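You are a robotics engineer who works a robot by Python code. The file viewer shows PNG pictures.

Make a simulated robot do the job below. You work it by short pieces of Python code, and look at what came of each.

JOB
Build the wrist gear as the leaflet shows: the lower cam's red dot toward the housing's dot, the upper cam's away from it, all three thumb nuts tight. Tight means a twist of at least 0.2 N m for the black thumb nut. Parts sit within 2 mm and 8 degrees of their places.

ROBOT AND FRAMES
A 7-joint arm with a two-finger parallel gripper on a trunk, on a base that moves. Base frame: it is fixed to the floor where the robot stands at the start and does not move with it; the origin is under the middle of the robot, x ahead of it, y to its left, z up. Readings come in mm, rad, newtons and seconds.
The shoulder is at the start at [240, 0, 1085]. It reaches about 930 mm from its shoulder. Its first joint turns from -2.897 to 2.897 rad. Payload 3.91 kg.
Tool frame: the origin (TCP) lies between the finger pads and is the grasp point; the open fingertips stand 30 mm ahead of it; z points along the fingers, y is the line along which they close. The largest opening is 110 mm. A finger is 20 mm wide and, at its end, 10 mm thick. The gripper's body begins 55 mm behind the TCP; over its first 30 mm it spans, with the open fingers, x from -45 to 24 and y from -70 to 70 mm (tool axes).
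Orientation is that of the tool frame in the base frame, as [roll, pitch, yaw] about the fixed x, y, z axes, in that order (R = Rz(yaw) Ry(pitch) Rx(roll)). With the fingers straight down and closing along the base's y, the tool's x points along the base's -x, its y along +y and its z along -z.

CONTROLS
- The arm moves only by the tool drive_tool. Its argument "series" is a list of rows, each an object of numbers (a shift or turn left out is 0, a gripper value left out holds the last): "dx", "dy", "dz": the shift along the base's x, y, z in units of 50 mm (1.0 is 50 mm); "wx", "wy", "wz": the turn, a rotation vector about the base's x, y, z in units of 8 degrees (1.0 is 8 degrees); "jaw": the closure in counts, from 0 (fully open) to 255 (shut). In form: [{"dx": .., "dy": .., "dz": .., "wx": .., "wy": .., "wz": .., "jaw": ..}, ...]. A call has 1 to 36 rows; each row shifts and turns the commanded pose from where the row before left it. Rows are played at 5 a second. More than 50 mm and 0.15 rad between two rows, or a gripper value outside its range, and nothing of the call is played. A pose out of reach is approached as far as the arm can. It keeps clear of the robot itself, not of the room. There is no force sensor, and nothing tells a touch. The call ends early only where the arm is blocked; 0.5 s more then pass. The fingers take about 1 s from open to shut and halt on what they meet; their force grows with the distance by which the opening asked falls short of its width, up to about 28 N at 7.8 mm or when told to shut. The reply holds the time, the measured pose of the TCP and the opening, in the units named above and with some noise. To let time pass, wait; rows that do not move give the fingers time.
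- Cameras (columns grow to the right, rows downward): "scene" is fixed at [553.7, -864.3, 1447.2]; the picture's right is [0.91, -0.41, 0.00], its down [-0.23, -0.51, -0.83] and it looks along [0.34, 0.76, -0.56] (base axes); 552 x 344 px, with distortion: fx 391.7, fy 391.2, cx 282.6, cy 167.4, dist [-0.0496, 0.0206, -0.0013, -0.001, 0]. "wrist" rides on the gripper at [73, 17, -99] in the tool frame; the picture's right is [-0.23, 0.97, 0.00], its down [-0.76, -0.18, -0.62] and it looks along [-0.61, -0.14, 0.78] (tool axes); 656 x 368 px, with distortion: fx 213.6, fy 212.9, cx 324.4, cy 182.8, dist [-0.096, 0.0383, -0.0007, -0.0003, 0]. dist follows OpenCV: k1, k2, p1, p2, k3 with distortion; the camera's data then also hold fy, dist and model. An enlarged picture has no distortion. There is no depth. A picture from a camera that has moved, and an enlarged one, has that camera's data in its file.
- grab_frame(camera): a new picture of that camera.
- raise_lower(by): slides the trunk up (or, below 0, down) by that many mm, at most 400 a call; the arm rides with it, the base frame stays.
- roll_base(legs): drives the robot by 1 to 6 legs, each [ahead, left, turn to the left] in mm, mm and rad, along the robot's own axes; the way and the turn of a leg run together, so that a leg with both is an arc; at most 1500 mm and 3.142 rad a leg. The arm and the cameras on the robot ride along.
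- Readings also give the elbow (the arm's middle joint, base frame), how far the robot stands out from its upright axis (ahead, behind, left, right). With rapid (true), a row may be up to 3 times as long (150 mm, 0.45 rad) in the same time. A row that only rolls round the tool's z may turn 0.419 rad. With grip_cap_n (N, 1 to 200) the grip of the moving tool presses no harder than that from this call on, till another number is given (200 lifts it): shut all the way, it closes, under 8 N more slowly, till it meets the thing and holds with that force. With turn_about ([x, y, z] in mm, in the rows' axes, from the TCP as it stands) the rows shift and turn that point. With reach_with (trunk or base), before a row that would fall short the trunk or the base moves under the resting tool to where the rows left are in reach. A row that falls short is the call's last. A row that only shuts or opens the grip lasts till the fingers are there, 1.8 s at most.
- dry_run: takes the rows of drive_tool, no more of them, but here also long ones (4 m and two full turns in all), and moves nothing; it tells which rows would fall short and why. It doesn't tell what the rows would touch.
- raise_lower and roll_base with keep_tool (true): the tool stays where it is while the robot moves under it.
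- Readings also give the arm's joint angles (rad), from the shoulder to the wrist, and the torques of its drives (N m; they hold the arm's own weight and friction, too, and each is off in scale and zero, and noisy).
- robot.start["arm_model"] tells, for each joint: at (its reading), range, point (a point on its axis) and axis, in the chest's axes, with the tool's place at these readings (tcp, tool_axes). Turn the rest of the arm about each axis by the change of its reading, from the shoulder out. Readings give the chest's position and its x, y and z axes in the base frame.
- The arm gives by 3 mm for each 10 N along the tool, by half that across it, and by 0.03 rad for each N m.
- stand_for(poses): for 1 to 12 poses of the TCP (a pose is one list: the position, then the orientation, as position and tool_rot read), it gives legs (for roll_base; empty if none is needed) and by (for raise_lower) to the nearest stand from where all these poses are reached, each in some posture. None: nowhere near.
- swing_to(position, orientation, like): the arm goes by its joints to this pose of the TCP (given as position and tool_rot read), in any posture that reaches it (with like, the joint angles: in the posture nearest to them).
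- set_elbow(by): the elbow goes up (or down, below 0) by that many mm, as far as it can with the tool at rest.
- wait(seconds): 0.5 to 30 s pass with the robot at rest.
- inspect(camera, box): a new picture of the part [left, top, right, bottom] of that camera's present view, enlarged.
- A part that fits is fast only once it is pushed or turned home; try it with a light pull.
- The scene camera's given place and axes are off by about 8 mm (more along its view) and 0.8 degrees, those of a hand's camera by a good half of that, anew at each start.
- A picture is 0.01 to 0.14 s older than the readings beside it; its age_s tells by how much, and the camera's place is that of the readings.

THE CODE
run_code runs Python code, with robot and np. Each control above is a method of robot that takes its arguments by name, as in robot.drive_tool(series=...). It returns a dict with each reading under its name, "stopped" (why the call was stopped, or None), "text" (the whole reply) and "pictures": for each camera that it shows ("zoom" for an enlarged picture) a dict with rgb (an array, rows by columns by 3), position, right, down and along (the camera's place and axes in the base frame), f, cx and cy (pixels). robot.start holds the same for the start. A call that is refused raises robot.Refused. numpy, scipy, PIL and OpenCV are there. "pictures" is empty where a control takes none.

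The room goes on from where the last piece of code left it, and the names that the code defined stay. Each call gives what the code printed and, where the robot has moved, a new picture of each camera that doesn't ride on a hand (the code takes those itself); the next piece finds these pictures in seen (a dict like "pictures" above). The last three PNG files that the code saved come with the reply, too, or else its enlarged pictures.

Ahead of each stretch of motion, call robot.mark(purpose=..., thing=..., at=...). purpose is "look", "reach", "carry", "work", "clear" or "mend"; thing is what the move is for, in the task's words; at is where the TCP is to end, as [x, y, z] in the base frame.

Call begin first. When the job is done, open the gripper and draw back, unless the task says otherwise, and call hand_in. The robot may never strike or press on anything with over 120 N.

Request:
begin()

```text
The code runs in /workdir/runs/start0.
clock: 0.0
position: [483.9, 94.8, 1200.0]
tool_rot: [-3.141, 0.0, -3.141]
width: 110.0
joint angles: [0.798, 1.908, -0.731, 2.121, -0.77, 2.011, -1.478]
joint torques: [0.2, 11.14, 5.36, -3.87, 0.01, -0.01, -0.02]
elbow: [486.7, -221.5, 1227.3]
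trunk travel left (down, up): [-600.0, 82.0]
robot x, y, heading: [-0.2, -2.0, -0.002]
stands out: [564.0, 340.0, 340.0, 340.0]
chest position: [140.1, -1.3, 1085.8]
chest axes: [[1.0, 0.0, 0.0], [0.0, 1.0, 0.0], [0.0, 0.0, 1.0]]
at 0 s; pictures: scene
```

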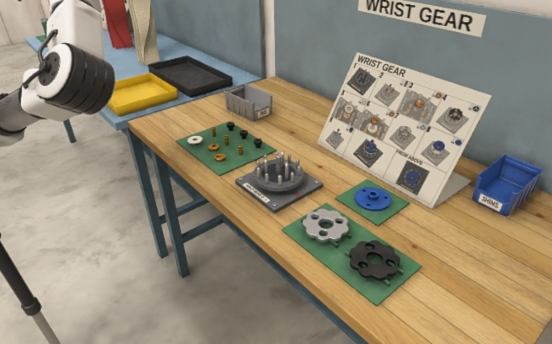

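```python
from PIL import Image
import json
def show(d, depth=0):
    for k,v in d.items():
        if k=='pictures':
            for c,p in v.items():
                print(c,{kk:(vv if kk!='rgb' else vv.shape) for kk,vv in p.items()})
        else: print(k, ':', v)
show(robot.start)
def save(p,name,scale=1):
    im=Image.fromarray(p['rgb'])
    if scale!=1: im=im.resize((int(im.width*scale),int(im.height*scale)),Image.LANCZOS)
    im.save(name)
r=robot.inspect(camera='scene',box=[315,45,485,210])
show(r)
save(r['pictures']['zoom'],'leaf.png')
r=robot.inspect(camera='scene',box=[170,110,330,215])
save(r['pictures']['zoom'],'parts1.png')
r=robot.inspect(camera='scene',box=[275,170,430,310])
save(r['pictures']['zoom'],'parts2.png')
```

```text
stopped : None
text : clock: 0.0
position: [483.9, 94.8, 1200.0]
tool_rot: [-3.141, 0.0, -3.141]
width: 110.0
joint angles: [0.798, 1.908, -0.731, 2.121, -0.77, 2.011, -1.478]
joint torques: [0.2, 11.14, 5.36, -3.87, 0.01, -0.01, -0.02]
elbow: [486.7, -221.5, 1227.3]
trunk travel left (down, up): [-600.0, 82.0]
robot x, y, heading: [-0.2, -2.0, -0.002]
stands out: [564.0, 340.0, 340.0, 340.0]
chest position: [140.1, -1.3, 1085.8]
chest axes: [[1.0, 0.0, 0.0], [0.0, 1.0, 0.0], [0.0, 0.0, 1.0]]
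clock : 0.0
position : [483.9, 94.8, 1200.0]
tool_rot : [-3.141, 0.0, -3.141]
width : 110.0
joint angles : [0.798, 1.908, -0.731, 2.121, -0.77, 2.011, -1.478]
joint torques : [0.2, 11.14, 5.36, -3.87, 0.01, -0.01, -0.02]
elbow : [486.7, -221.5, 1227.3]
trunk travel left (down, up) : [-600.0, 82.0]
robot x, y, heading : [-0.2, -2.0, -0.002]
stands out : [564.0, 340.0, 340.0, 340.0]
chest position : [140.1, -1.3, 1085.8]
chest axes : [[1.0, 0.0, 0.0], [0.0, 1.0, 0.0], [0.0, 0.0, 1.0]]
scene {'position': array([ 553.7, -864.3, 1447.2]), 'right': array([ 0.9136, -0.4066,  0.    ]), 'down': array([-0.228 , -0.5122, -0.828 ]), 'along': array([ 0.3367,  0.7565, -0.5607]), 'f': 391.7, 'cx': 282.6, 'cy': 167.4, 'fy': 391.2, 'dist': array([-0.0496,  0.0206, -0.0013, -0.001 ,  0.    ]), 'model': 'radial', 'age_s': 0.095, 'rgb': (344, 552, 3)}
wrist {'position': array([ 410. ,  113.2, 1299.3]), 'right': array([0.229 , 0.9735, 0.0019]), 'down': array([ 0.7614, -0.1803,  0.6227]), 'along': array([ 0.6065, -0.1411, -0.7824]), 'f': 213.6, 'cx': 324.4, 'cy': 182.8, 'fy': 212.9, 'dist': array([-0.096 ,  0.0383, -0.0007, -0.0003,  0.    ]), 'model': 'radial', 'age_s': 0.107, 'rgb': (368, 656, 3)}
arm_model : {'at': [0.79762, 1.90799, -0.73164, 2.12058, -0.77021, 2.00992, -1.4776], 'range': [[-2.86234, 2.86234], [-1.15192, 2.16421], [-2.56563, 2.56563], [0.03491, 2.56563], [-2.86234, 2.86234], [-2.00713, 2.00713], [-3.00197, 3.00197]], 'point': [[100.0, 0.0, 100.0], [100.0, 0.0, 0.0], [171.2, -72.9, 35.7], [348.1, -220.5, 143.9], [363.9, -125.2, 215.8], [343.5, 95.4, 320.1], [343.5, 95.4, 250.1]], 'axis': [[0.0, 0.0, -1.0], [-0.7157, -0.6984, 0.0], [0.659, -0.6754, 0.3309], [-0.687, -0.3615, 0.6304], [-0.0833, 0.901, 0.4258], [-0.9957, -0.0923, 0.0006], [-0.0006, 0.0006, -1.0]], 'slides': [False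, False, False, False, False, False, False], 'tcp': [343.4, 95.5, 115.1], 'tool_axes': [[-1.0, 0.0008, 0.0006], [0.0008, 1.0, 0.0006], [-0.0006, 0.0006, -1.0]]}
stopped : None
text : 2.07 times; it has an f, cx and cy of its own
2.07 times; it has an f, cx and cy of its own : 
zoom {'position': array([ 553.7, -864.3, 1447.2]), 'right': array([ 0.9136, -0.4066,  0.    ]), 'down': array([-0.228 , -0.5122, -0.828 ]), 'along': array([ 0.3367,  0.7565, -0.5607]), 'f': 809.1, 'cx': 29.8, 'cy': 256.8, 'age_s': 0.095, 'rgb': (347, 552, 3)}
at 0 s; pictures: leaf.png, parts1.png, parts2.png
```

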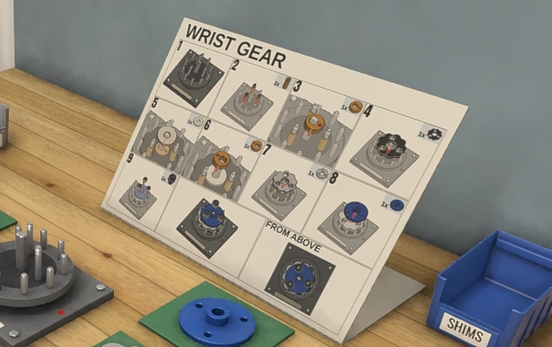

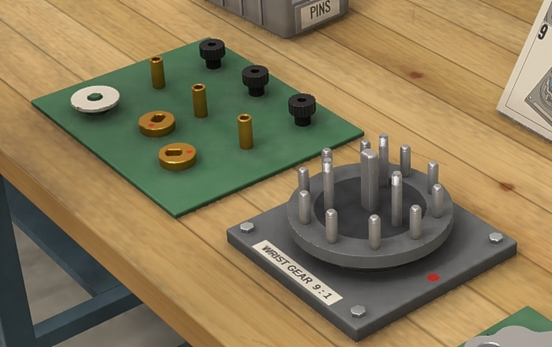

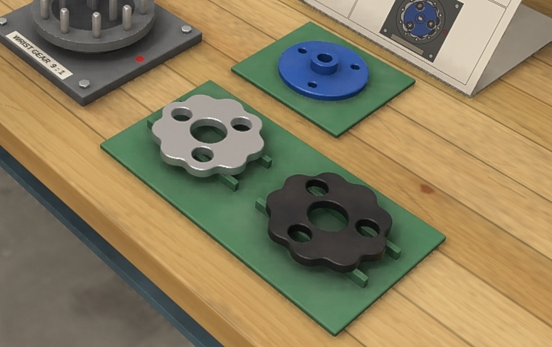

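```python
def zoom(cam,box,name=None,scale=1):
    r=robot.inspect(camera=cam,box=box)
    p=r['pictures']['zoom']
    if name: save(p,name,scale)
    return p
p=zoom('scene',[340,58,430,115],'l1.png',2);print(p['f'])
p=zoom('scene',[325,90,415,147],'l2.png',2)
p=zoom('scene',[390,82,480,139],'l3.png',2)
```

```text
2340.4
at 0 s; pictures: l1.png, l2.png, l3.png
```

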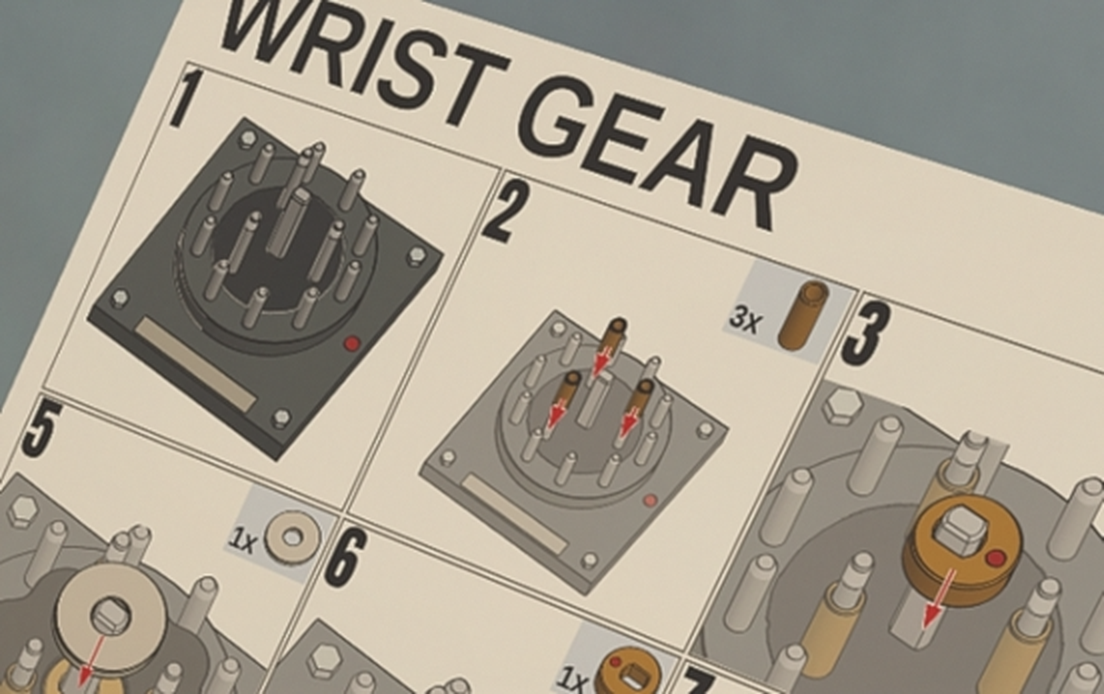

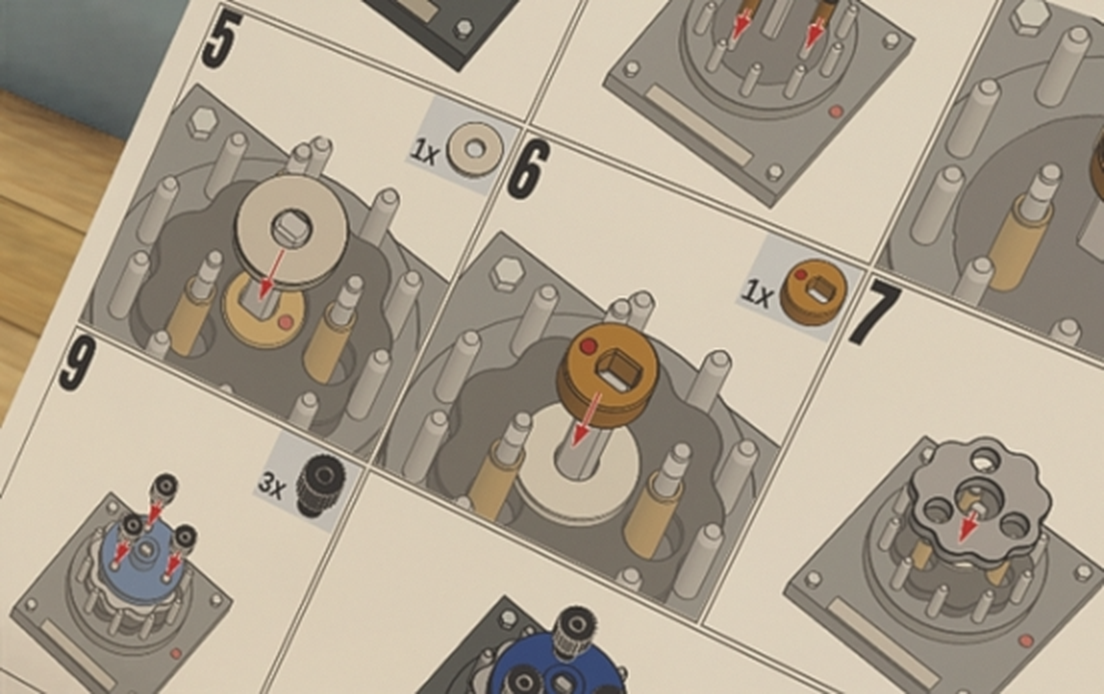

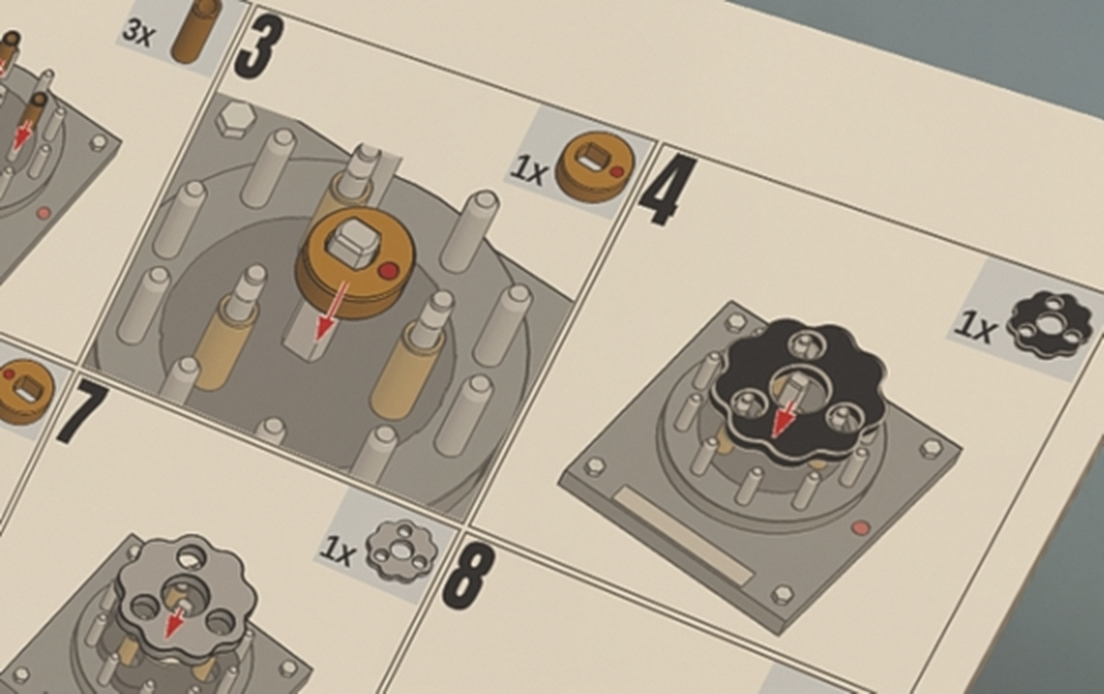

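```python
p=zoom('scene',[315,120,405,177],'l1.png',2);print(p['f'])
p=zoom('scene',[380,115,470,172],'l2.png',2)
p=zoom('scene',[370,148,460,205],'l3.png',2)
```

```text
2364.8
at 0 s; pictures: l1.png, l2.png, l3.png
```

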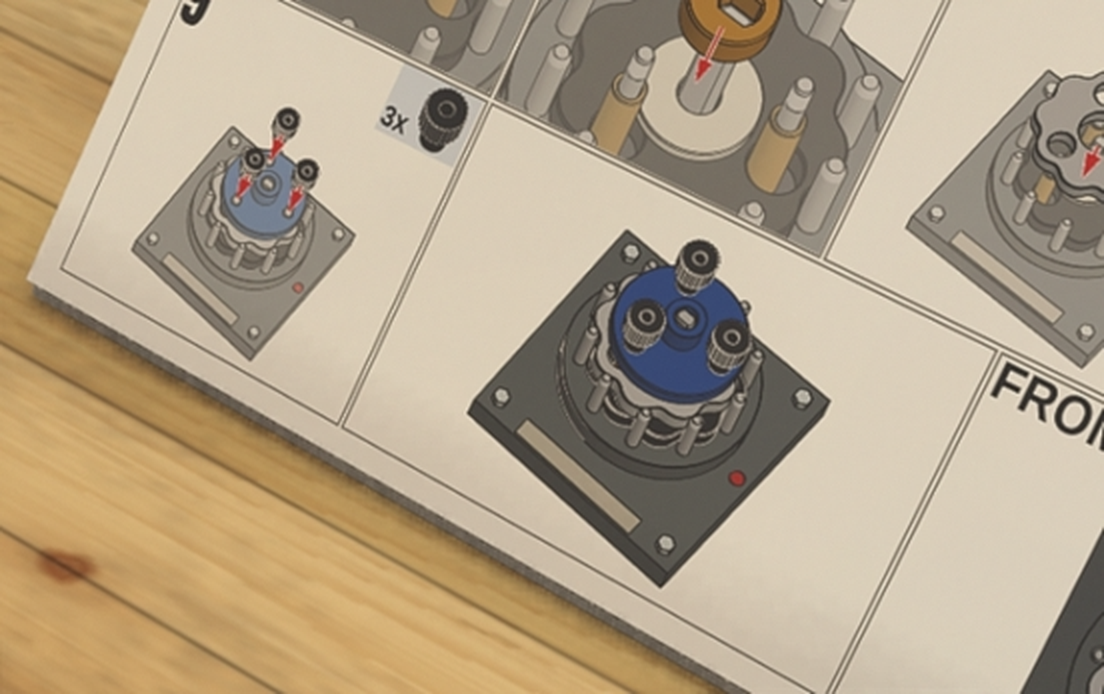

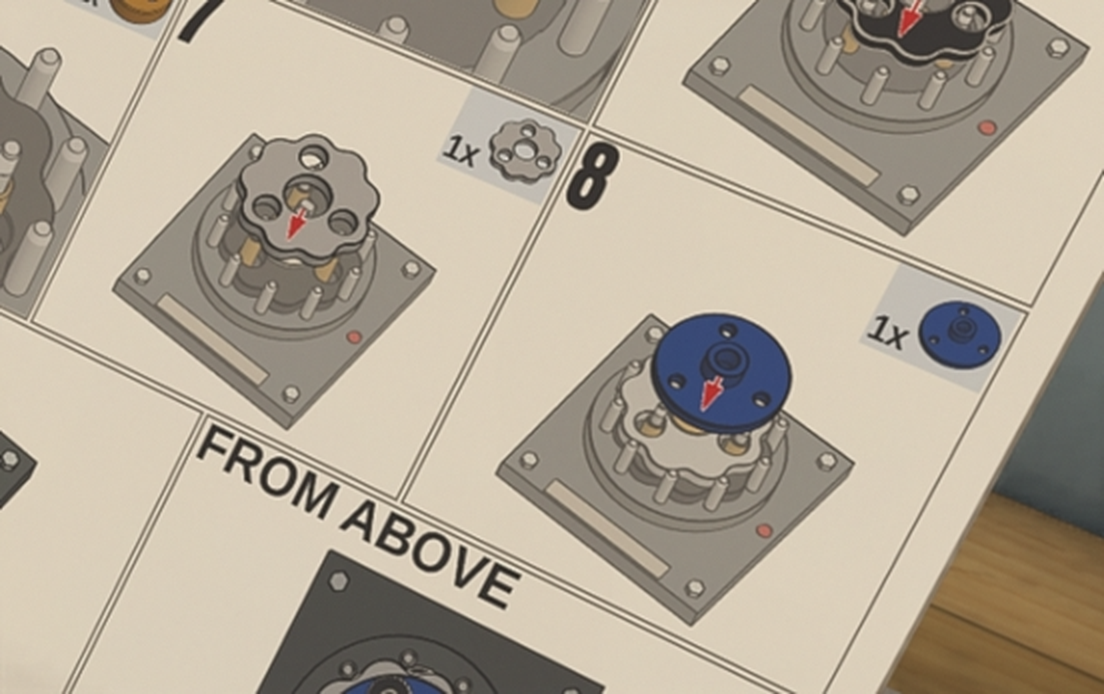

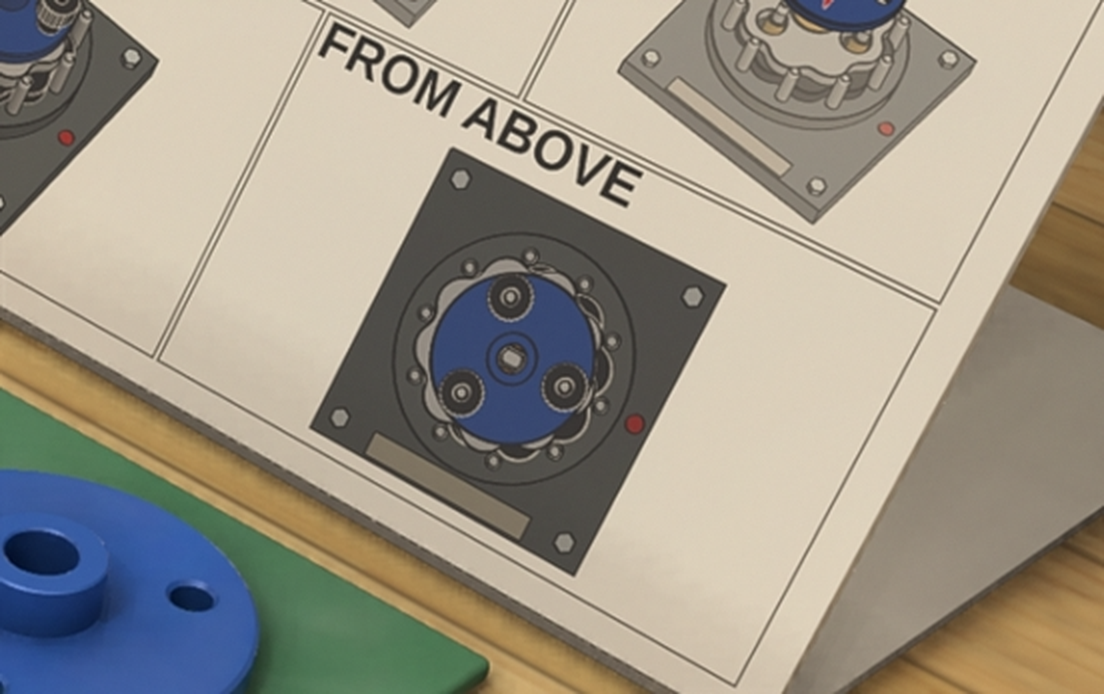

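```python
Z={}
Z['house']=zoom('scene',[233,148,325,206],'l1.png',2)
Z['small']=zoom('scene',[180,115,272,173],'l2.png',2)
r=robot.grab_frame(camera='wrist'); save(r['pictures']['wrist'],'l3.png',2)
W0=r['pictures']['wrist']
for k in Z: print({kk:vv for kk,vv in Z[k].items() if kk!='rgb'})
```

```text
{'position': array([ 553.7, -864.3, 1447.2]), 'right': array([ 0.9136, -0.4066,  0.    ]), 'down': array([-0.228 , -0.5122, -0.828 ]), 'along': array([ 0.3367,  0.7565, -0.5607]), 'f': 2333.6, 'cx': 297.2, 'cy': 115.8, 'age_s': 0.095}
{'position': array([ 553.7, -864.3, 1447.2]), 'right': array([ 0.9136, -0.4066,  0.    ]), 'down': array([-0.228 , -0.5122, -0.828 ]), 'along': array([ 0.3367,  0.7565, -0.5607]), 'f': 2330.1, 'cx': 613.4, 'cy': 313.0, 'age_s': 0.095}
at 0 s; pictures: l1.png, l2.png, l3.png
```

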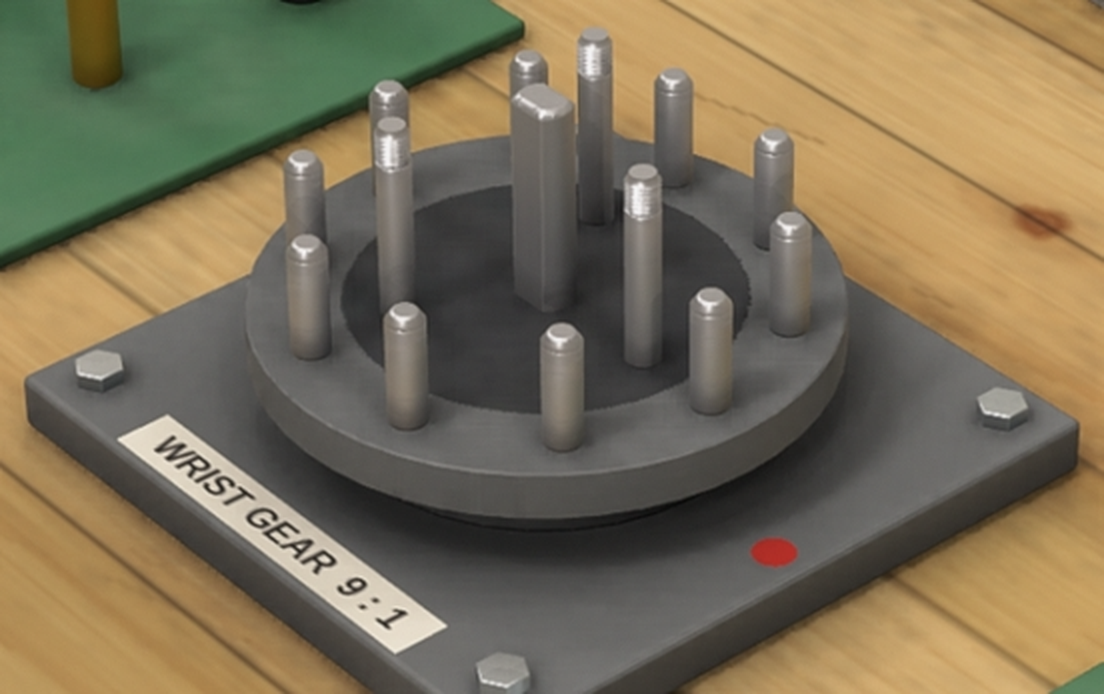

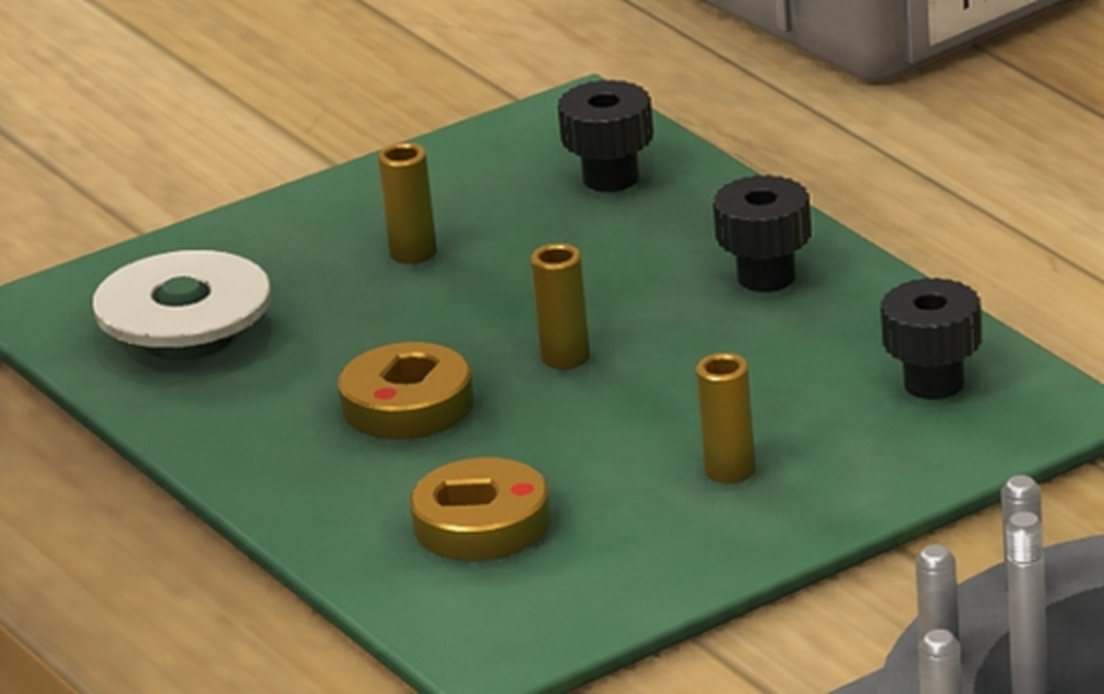

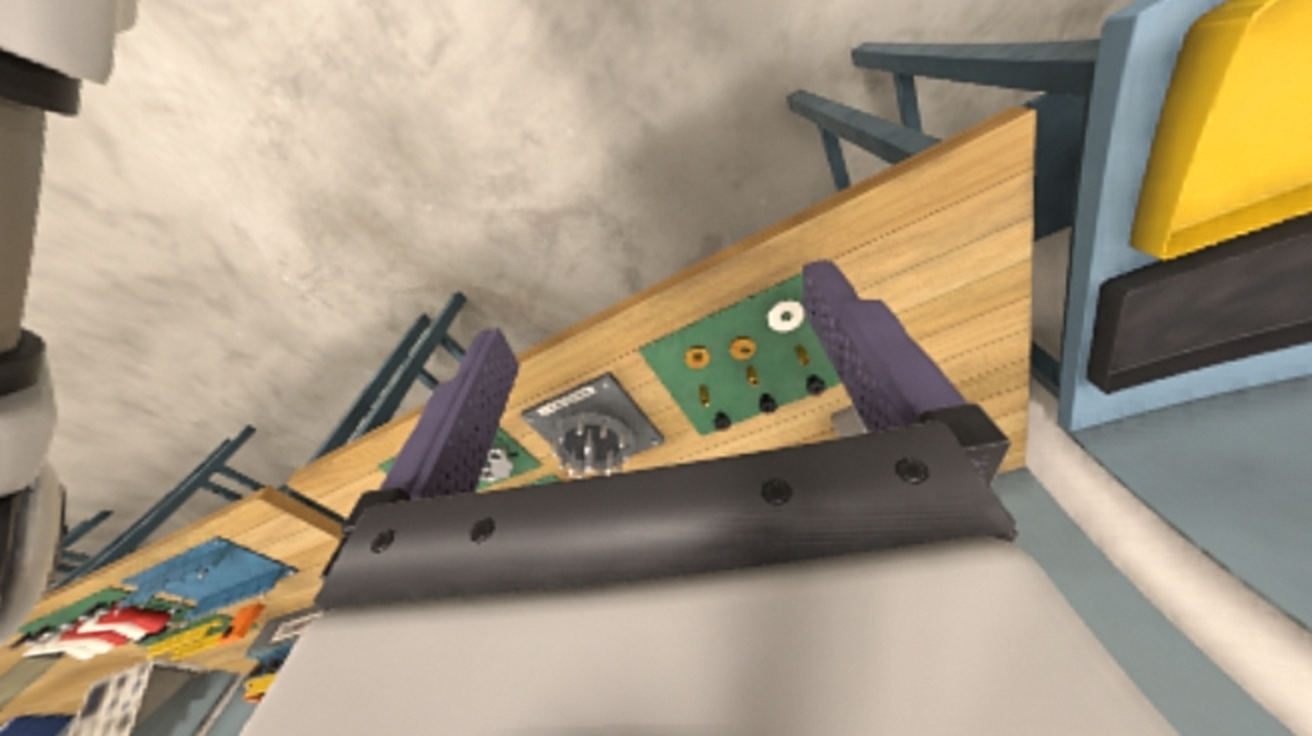

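```python
Z['grey']=zoom('scene',[282,196,374,254],'l1.png',2)
Z['black']=zoom('scene',[330,232,422,290],'l2.png',2)
Z['blue']=zoom('scene',[328,170,420,228],'l3.png',2)
for k in Z: print(k,{kk:vv for kk,vv in Z[k].items() if kk in('f','cx','cy')})
```

```text
house {'f': 2333.6, 'cx': 297.2, 'cy': 115.8}
small {'f': 2330.1, 'cx': 613.4, 'cy': 313.0}
grey {'f': 2316.6, 'cx': 5.8, 'cy': -169.6}
black {'f': 2283.3, 'cx': -274.1, 'cy': -378.6}
blue {'f': 2316.6, 'cx': -268.5, 'cy': -15.7}
at 0 s; pictures: l1.png, l2.png, l3.png
```

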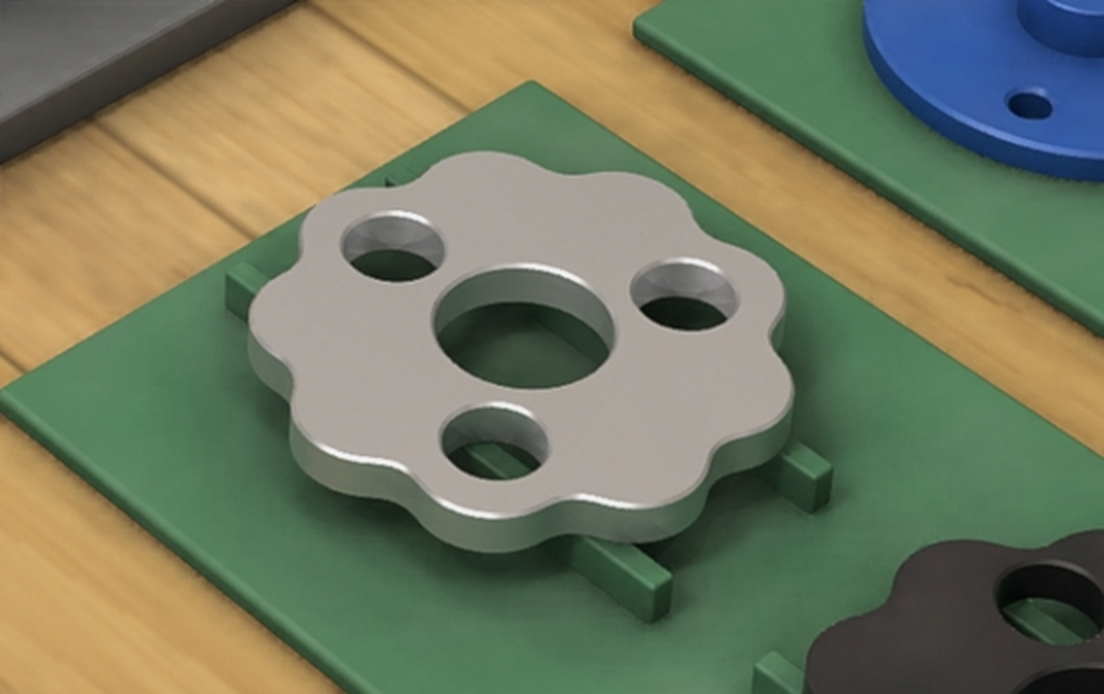

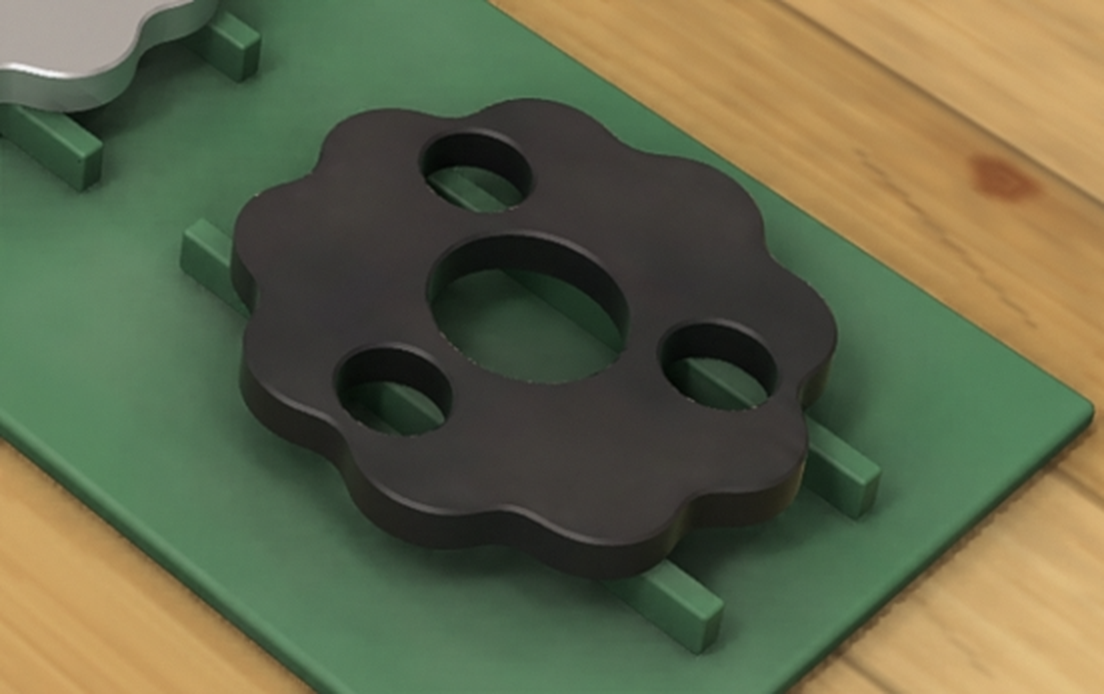

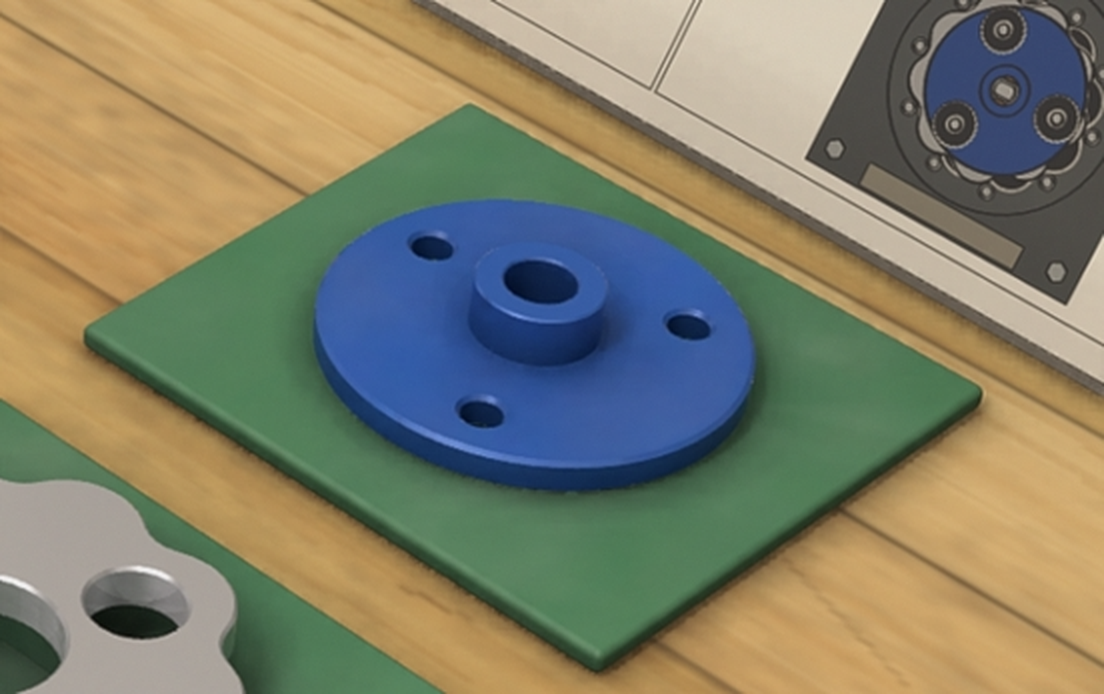

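```python
Z['w0house']=zoom('wrist',[245,180,354,241],'l1.png',2)
Z['w0small']=zoom('wrist',[310,145,440,225],'l2.png',2)
for k in ['w0house','w0small']: print(k,{kk:(vv if kk!='rgb' else vv.shape) for kk,vv in Z[k].items()})
import time
print([m for m in dir(robot) if not m.startswith('_')])
```

```text
w0house {'position': array([ 410. ,  113.2, 1299.3]), 'right': array([0.229 , 0.9735, 0.0019]), 'down': array([ 0.7614, -0.1803,  0.6227]), 'along': array([ 0.6065, -0.1411, -0.7824]), 'f': 1263.4, 'cx': 478.9, 'cy': 18.9, 'age_s': 0.107, 'rgb': (373, 656, 3)}
w0small {'position': array([ 410. ,  113.2, 1299.3]), 'right': array([0.229 , 0.9735, 0.0019]), 'down': array([ 0.7614, -0.1803,  0.6227]), 'along': array([ 0.6065, -0.1411, -0.7824]), 'f': 962.9, 'cx': 91.6, 'cy': 176.0, 'age_s': 0.107, 'rgb': (373, 656, 3)}
['Refused', 'start']
at 0 s; pictures: l1.png, l2.png
```

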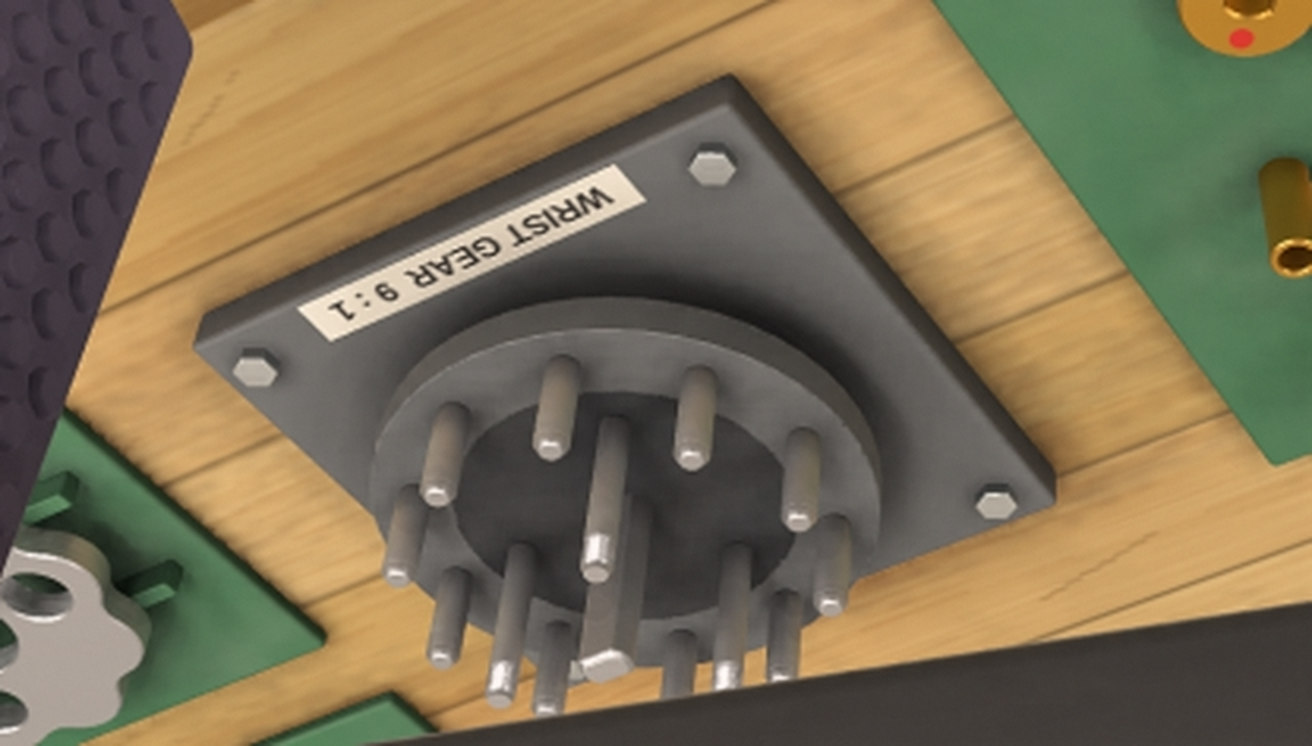

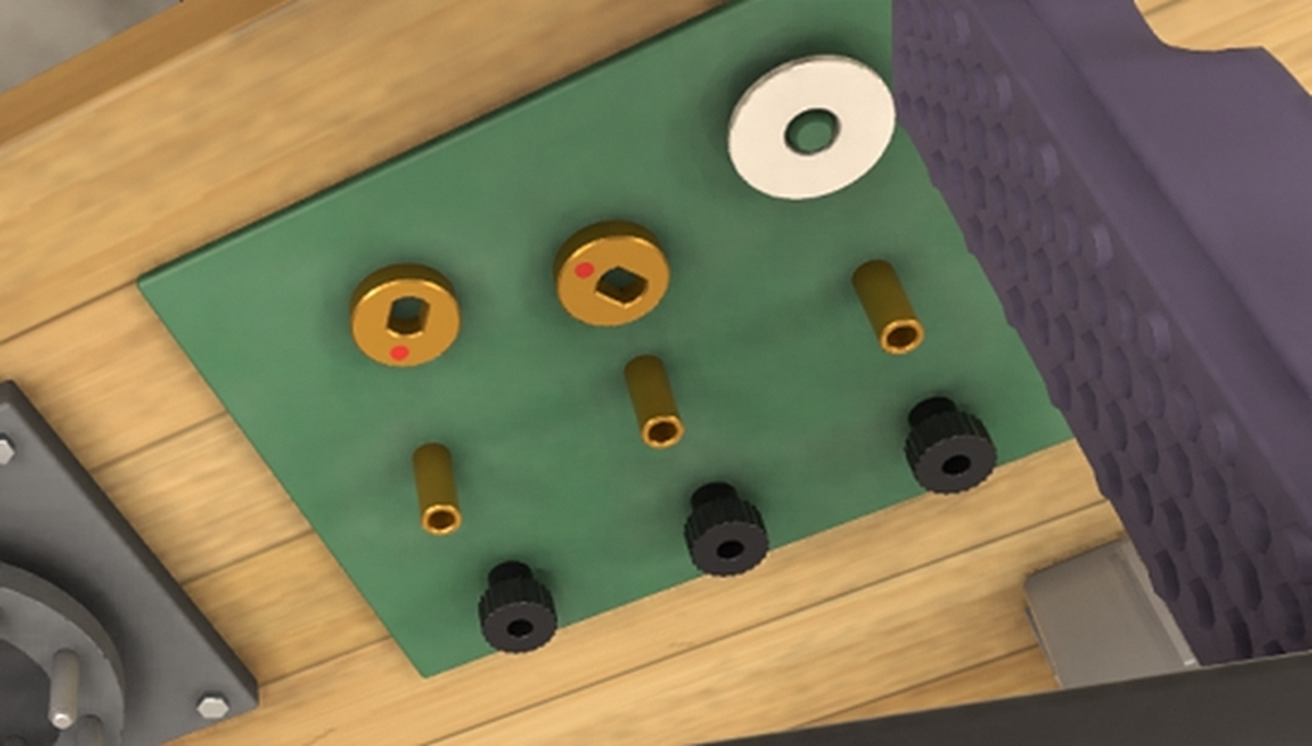

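```python
import cv2
from scipy.optimize import least_squares
from scipy.spatial.transform import Rotation as Rot
np.set_printoptions(precision=2,suppress=True,linewidth=160)
def camR(p): 
    M=np.array([p['right'],p['down'],p['along']]).T
    u,s,vt=np.linalg.svd(M); return u@vt
def ray(p,uv,scale=1):
    u=(uv[0]+.5)/scale-.5; v=(uv[1]+.5)/scale-.5
    if 'dist' in p and p.get('dist') is not None:
        K=np.array([[p['f'],0,p['cx']],[0,p['fy'],p['cy']],[0,0,1]])
        x,y=cv2.undistortPoints(np.array([[[u,v]]],float),K,np.array(p['dist']))[0,0]
    else: x=(u-p['cx'])/p['f']; y=(v-p['cy'])/p['f']
    d=camR(p)@np.array([x,y,1.]); return np.array(p['position'],float),d/np.linalg.norm(d)
def tri(rays):
    A=np.zeros((3,3));b=np.zeros(3)
    for o,d in rays:
        M=np.eye(3)-np.outer(d,d);A+=M;b+=M@o
    X=np.linalg.solve(A,b)
    return X,[np.linalg.norm(np.cross(X-o,d)) for o,d in rays]
def onz(r,z):
    o,d=r; return o+d*(z-o[2])/d[2]
pairs={
'boltA':('house',(99,363),'w0house',(712,168)),
'boltB':('house',(503,667),'w0house',(255,373)),
'p1':('house',(305,241),'w0house',(691,461)),
'p2':('house',(404,310),'w0house',(550,452)),
'p3':('house',(562,330),'w0house',(436,498)),
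'p4':('house',(711,295),'w0house',(396,578)),
'p5':('house',(790,218),'w0house',(441,661)),
'p0':('house',(302,157),'w0house',(798,523)),
'p9':('house',(388,87),'w0house',(830,608)),
'studA':('house',(392,124),'w0house',(596,575)),
'studB':('house',(643,171),'w0house',(500,701)),
'shaft':('house',(541,96),'w0house',(607,665)),
'sl1':('small',(722,364),'w0small',(441,519)),
'sl2':('small',(556,254),'w0small',(662,431)),
'sl3':('small',(402,152),'w0small',(901,336)),
'n1':('small',(930,301),'w0small',(519,627)),
'n2':('small',(761,197),'w0small',(730,549)),
'n3':('small',(604,100),'w0small',(955,464)),
'dot1':('small',(522,489),'w0small',(399,353)),
'dot2':('small',(384,393),'w0small',(584,270)),
'wash':('small',(181,291),'w0small',(812,130)),
}
for k,(a,ua,b,ub) in pairs.items():
    print(k,*tri([ray(Z[a],ua,2),ray(Z[b],ub,2)]))
```

```text
boltA [798.16 -39.12 833.06] [np.float64(0.8213583499114367), np.float64(0.8213583499116592)]
boltB [ 838.53 -176.36  834.28] [np.float64(0.947060696122575), np.float64(0.9470606961224468)]
p1 [846.42 -58.87 872.81] [np.float64(6.867372848371466), np.float64(6.867372848371532)]
p2 [850.69 -94.56 868.18] [np.float64(0.7908420188737337), np.float64(0.7908420188734613)]
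p3 [ 868.11 -128.    871.61] [np.float64(8.790457021683011), np.float64(8.790457021682851)]
p4 [ 892.01 -145.24  880.45] [np.float64(13.085710863013674), np.float64(13.085710863013315)]
p5 [ 913.66 -139.57  890.92] [np.float64(12.343070834593709), np.float64(12.343070834593625)]
p0 [857.26 -35.76 882.79] [np.float64(11.21391214459842), np.float64(11.213912144598225)]
p9 [878.8  -32.64 893.38] [np.float64(10.409712952695813), np.float64(10.409712952695896)]
studA [855.12 -79.63 906.23] [np.float64(0.4882528567336173), np.float64(0.4882528567333639)]
studB [ 896.28 -118.51  906.29] [np.float64(0.743165011666092), np.float64(0.7431650116659027)]
shaft [886.47 -86.68 908.67] [np.float64(1.1288031154904177), np.float64(1.1288031154905147)]
sl1 [843.55  96.91 850.98] [np.float64(0.6413402020517408), np.float64(0.6413402020517381)]
sl2 [822.89 168.72 850.09] [np.float64(0.44969000830814343), np.float64(0.44969000830815153)]
sl3 [802.15 240.8  849.24] [np.float64(0.22881859265818486), np.float64(0.2288185926579702)]
n1 [905.66 115.06 844.82] [np.float64(0.5781408393103801), np.float64(0.5781408393104177)]
n2 [885.19 187.19 843.88] [np.float64(0.17927056115281), np.float64(0.1792705611528624)]
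n3 [864.3  259.05 843.09] [np.float64(0.09463051278887848), np.float64(0.09463051278903427)]
dot1 [789.46  93.85 830.32] [np.float64(0.2298645600372692), np.float64(0.22986456003725628)]
dot2 [770.97 153.25 829.75] [np.float64(0.10916637710869645), np.float64(0.10916637710882675)]
wash [735.04 221.28 832.1 ] [np.float64(0.33602120024224075), np.float64(0.3360212002422207)]
at 0 s; pictures: none, as the robot has not moved
```

```python
sp=[(302,157),(305,241),(404,310),(562,330),(711,295),(790,218),(773,134),(673,75),(528,57),(388,87)]
wp=[(691,461),(550,452),(436,498),(396,578),(441,661),(547,712),None,None,(830,608),(798,523)]
P=[]
for a,b in zip(sp,wp):
    if b: 
        X,e=tri([ray(Z['house'],a,2),ray(Z['w0house'],b,2)]);print(X,np.round(e,2));P.append(X)
zp=np.mean(P,0)[2]
PP=np.array([onz(ray(Z['house'],a,2),zp) for a in sp]);c=PP.mean(0)
print(c,np.linalg.norm(PP-c,axis=1),np.degrees(np.arctan2(*(PP-c)[:,1::-1].T)))
for a in [(392,124),(643,171),(594,35)]:
    X=onz(ray(Z['house'],a,2),906.2);print(X,np.linalg.norm((X-c)[:2]),np.degrees(np.arctan2(*(X-c)[1::-1])))
X=onz(ray(Z['house'],(774,552),2),829.5);print('dot',X,np.degrees(np.arctan2(*(X-c)[1::-1])))
S0=robot.start['pictures']['scene']
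print('edge',[onz(ray(S0,u),818) for u in [(128,122),(375,343),(272,77)]])
print('tripod foot',onz(ray(S0,(55,344)),0), ray(S0,(0,250)))
print('grey',onz(ray(Z['grey'],(524,324),2),838),'black',onz(ray(Z['black'],(528,305),2),838),'blue',onz(ray(Z['blue'],(541,281),2),840))
print('leaflet',[onz(ray(S0,u),818) for u in [(318,145),(432,209)]])
```

```text
[843.52 -54.08 885.57] [0.55 0.55]
[832.01 -85.86 886.18] [0.55 0.55]
[ 841.53 -118.4   886.15] [0.72 0.72]
[ 868.3  -138.96  886.15] [1.18 1.18]
[ 902.25 -139.74  886.01] [1.02 1.02]
[ 930.05 -120.26  885.61] [1.31 1.31]
[905.35 -35.92 885.24] [0.7 0.7]
[871.5  -35.02 885.46] [0.62 0.62]
[887.7  -86.45 885.8 ] [54.58 54.95 54.67 53.86 54.24 54.51 54.91 54.17 53.73 54.03] [ 143.22  178.19 -145.82 -109.42  -73.02  -36.64   -1.07   33.93   70.34  106.92]
[855.67 -79.   906.2 ] 32.88651373661392 166.90162571792914
[ 897.17 -117.5   906.2 ] 32.461805806736805 -73.03299665698839
[909.9  -63.47 906.2 ] 31.954440338724332 45.98476486045275
dot [ 909.97 -158.22  829.5 ] -72.76188238878115
edge [array([554.21, 461.24, 818.  ]), array([ 856.7 , -578.48,  818.  ]), array([1175.6,  646.5,  818. ])]
tripod foot [ 77.12 303.23   0.  ] (array([ 553.7, -864.3, 1447.2]), array([-0.31,  0.75, -0.59]))
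grey [ 917.02 -291.72  838.  ] black [ 957.21 -426.23  838.  ] blue [1079.52 -246.25  840.  ]
leaflet [array([1083.75,   53.97,  818.  ]), array([1196.55, -336.49,  818.  ])]
at 0 s; pictures: none, as the robot has not moved
```

```python
zoom('scene',[0,200,230,344],'l1.png',2)
zoom('wrist',[0,0,330,190],'l2.png',2)
save(S0,'l3.png',2)
```

```text
at 0 s; pictures: l1.png, l2.png, l3.png
```

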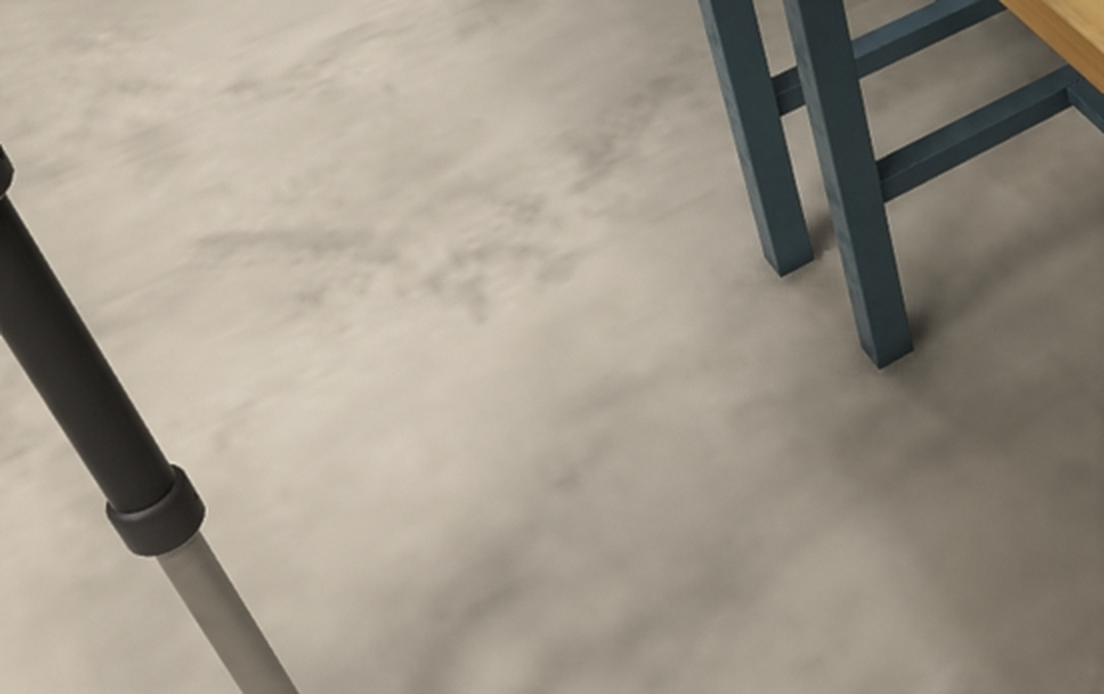

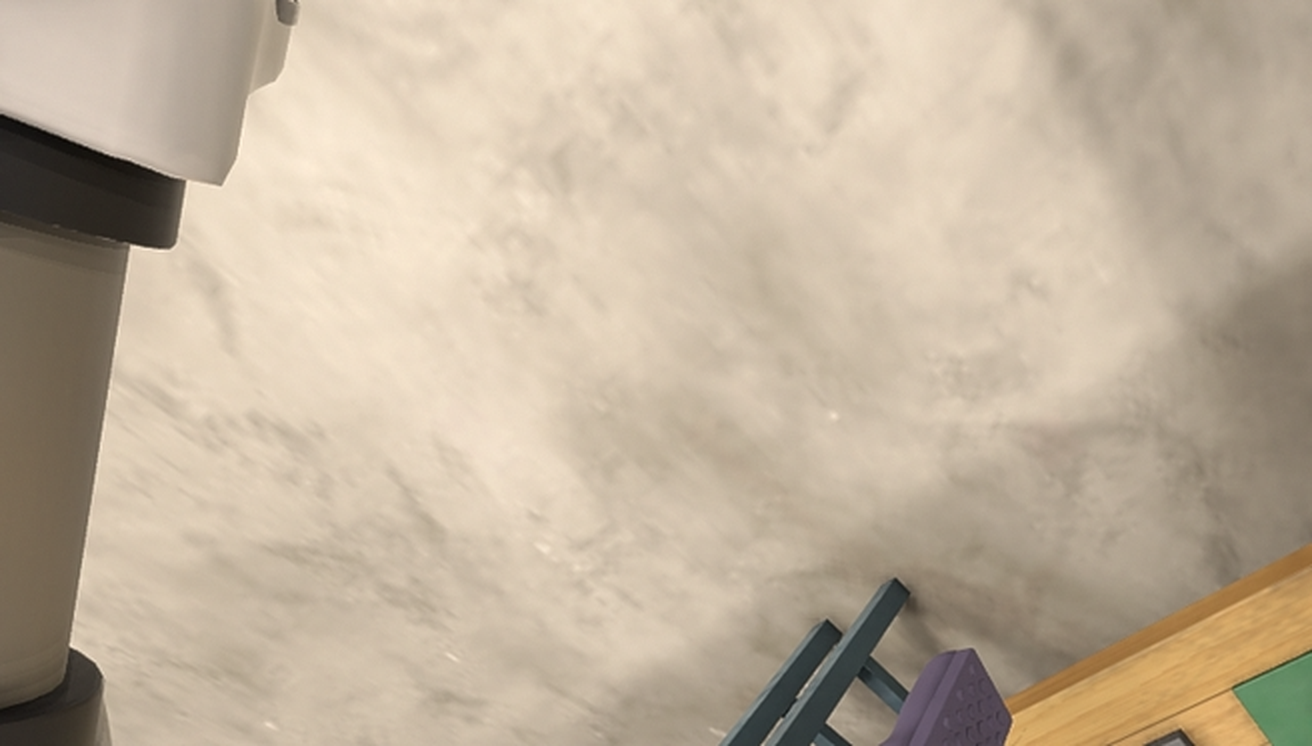

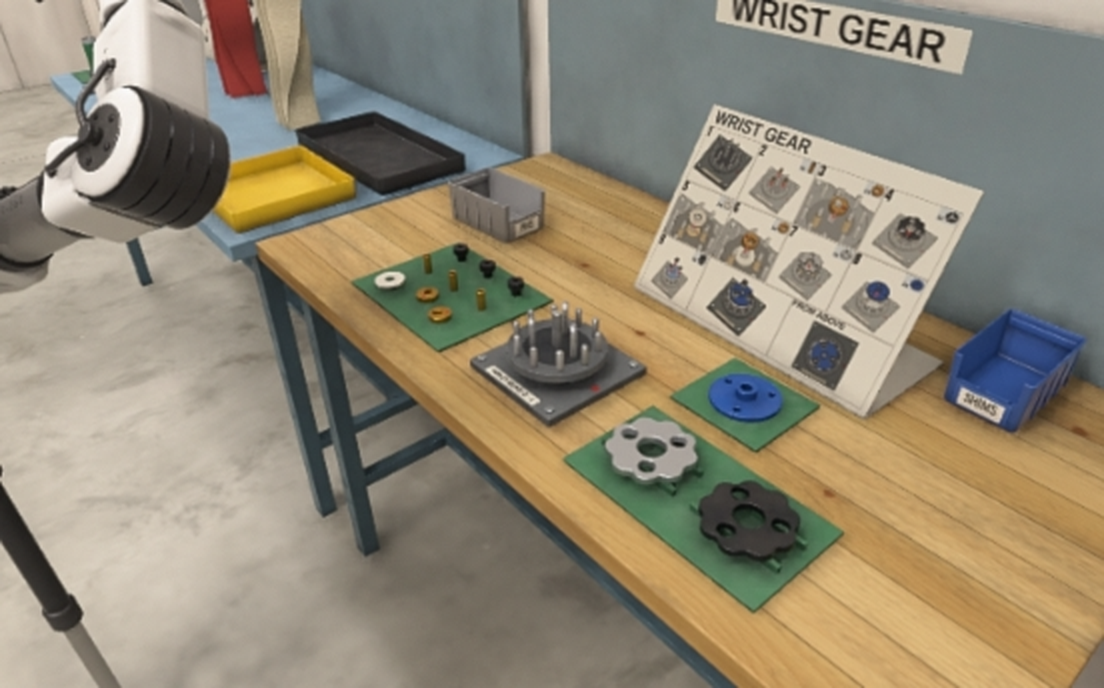

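```python
AM=robot.start['arm_model']
q0=np.array(AM['at']);PT=np.array(AM['point']);AX=np.array(AM['axis']);AX/=np.linalg.norm(AX,axis=1)[:,None];RG=np.array(AM['range'])
def fk(q):
    R=np.eye(3);t=np.zeros(3);pts=[]
    for i in range(7):
        pts.append(R@PT[i]+t)
        Ri=Rot.from_rotvec(AX[i]*(q[i]-q0[i])).as_matrix()
        t=R@(PT[i]-Ri@PT[i])+t;R=R@Ri
    return R@np.array(AM['tcp'])+t,R@np.array(AM['tool_axes']).T,pts
def Rdown(psi): return Rot.from_euler('xyz',[np.pi,0,np.radians(psi)]).as_matrix()
def ik(p,psi,chest,qs):
    def f(q):
        a,R,_=fk(q)
        return np.r_[a+chest-p,300*Rot.from_matrix(R@Rdown(psi).T).as_rotvec(),1.0*(q-qs)*[1,1,1,1,1,1,0.05]]
    s=least_squares(f,np.clip(qs,RG[:,0]+.01,RG[:,1]-.01),bounds=(RG[:,0],RG[:,1]));return s.x,np.linalg.norm(s.fun[:6])
keys={'sleeve':([843,97,870],107),'sleeve3':([802,241,870],107),'house':([888,-86,900],107),'houseUp':([888,-86,980],107),'black':([957,-426,860],60),'grey':([917,-292,860],60),'blue':([1080,-246,860],90),'washer':([735,221,860],107),'cam':([779,95,850],172),'nut3':([864,259,865],107)}
chest=np.array([140+215,-45,1085.])
for k,(p,psi) in keys.items():
    q,e=ik(np.array(p,float),psi,chest,q0+[0,0,0,0,0,0,1]);print(k,q,round(e,2),fk(q)[2][3]+chest)
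r=robot.stand_for(poses=[list(map(float,p))+[np.pi,0,np.radians(psi)] for p,psi in keys.values()]);print(r['text'])
```

```text
sleeve [ 0.71  1.51 -1.57  2.12 -1.62  1.61 -0.46] 0.01 [ 750.59 -252.56 1064.24]
sleeve3 [ 0.31  1.52 -1.56  2.   -1.62  1.6  -0.18] 0.01 [ 808.27 -120.55 1065.55]
house [ 1.11  1.54 -1.5   2.05 -1.57  1.65 -0.94] 0.01 [ 645.22 -352.61 1076.28]
houseUp [ 1.09  1.61 -1.33  2.01 -1.43  1.77 -0.93] 0.0 [ 650.73 -348.3  1109.19]
black [ 1.26  1.52 -1.55  1.22 -1.63  1.57 -1.09] 0.0 [ 598.68 -376.51 1066.51]
grey [ 1.35  1.51 -1.57  1.72 -1.63  1.58 -0.68] 0.0 [ 568.21 -387.84 1062.09]
blue [ 0.84  1.52 -1.55  1.06 -1.62  1.57 -1.35] 0.01 [ 720.94 -289.72 1068.51]
washer [ 0.35  1.5  -1.59  2.21 -1.64  1.6  -0.01] 0.01 [ 804.62 -133.88 1057.66]
cam [ 0.75  1.49 -1.63  2.31 -1.67  1.58 -1.44] 0.01 [ 740.71 -264.68 1053.46]
nut3 [ 0.25  1.51 -1.56  1.77 -1.62  1.59 -0.34] 0.0 [ 812.16  -98.96 1064.8 ]
legs: [[300.0, -75.0, 0.0]]
by: 0.0
at 0 s; pictures: scene
```

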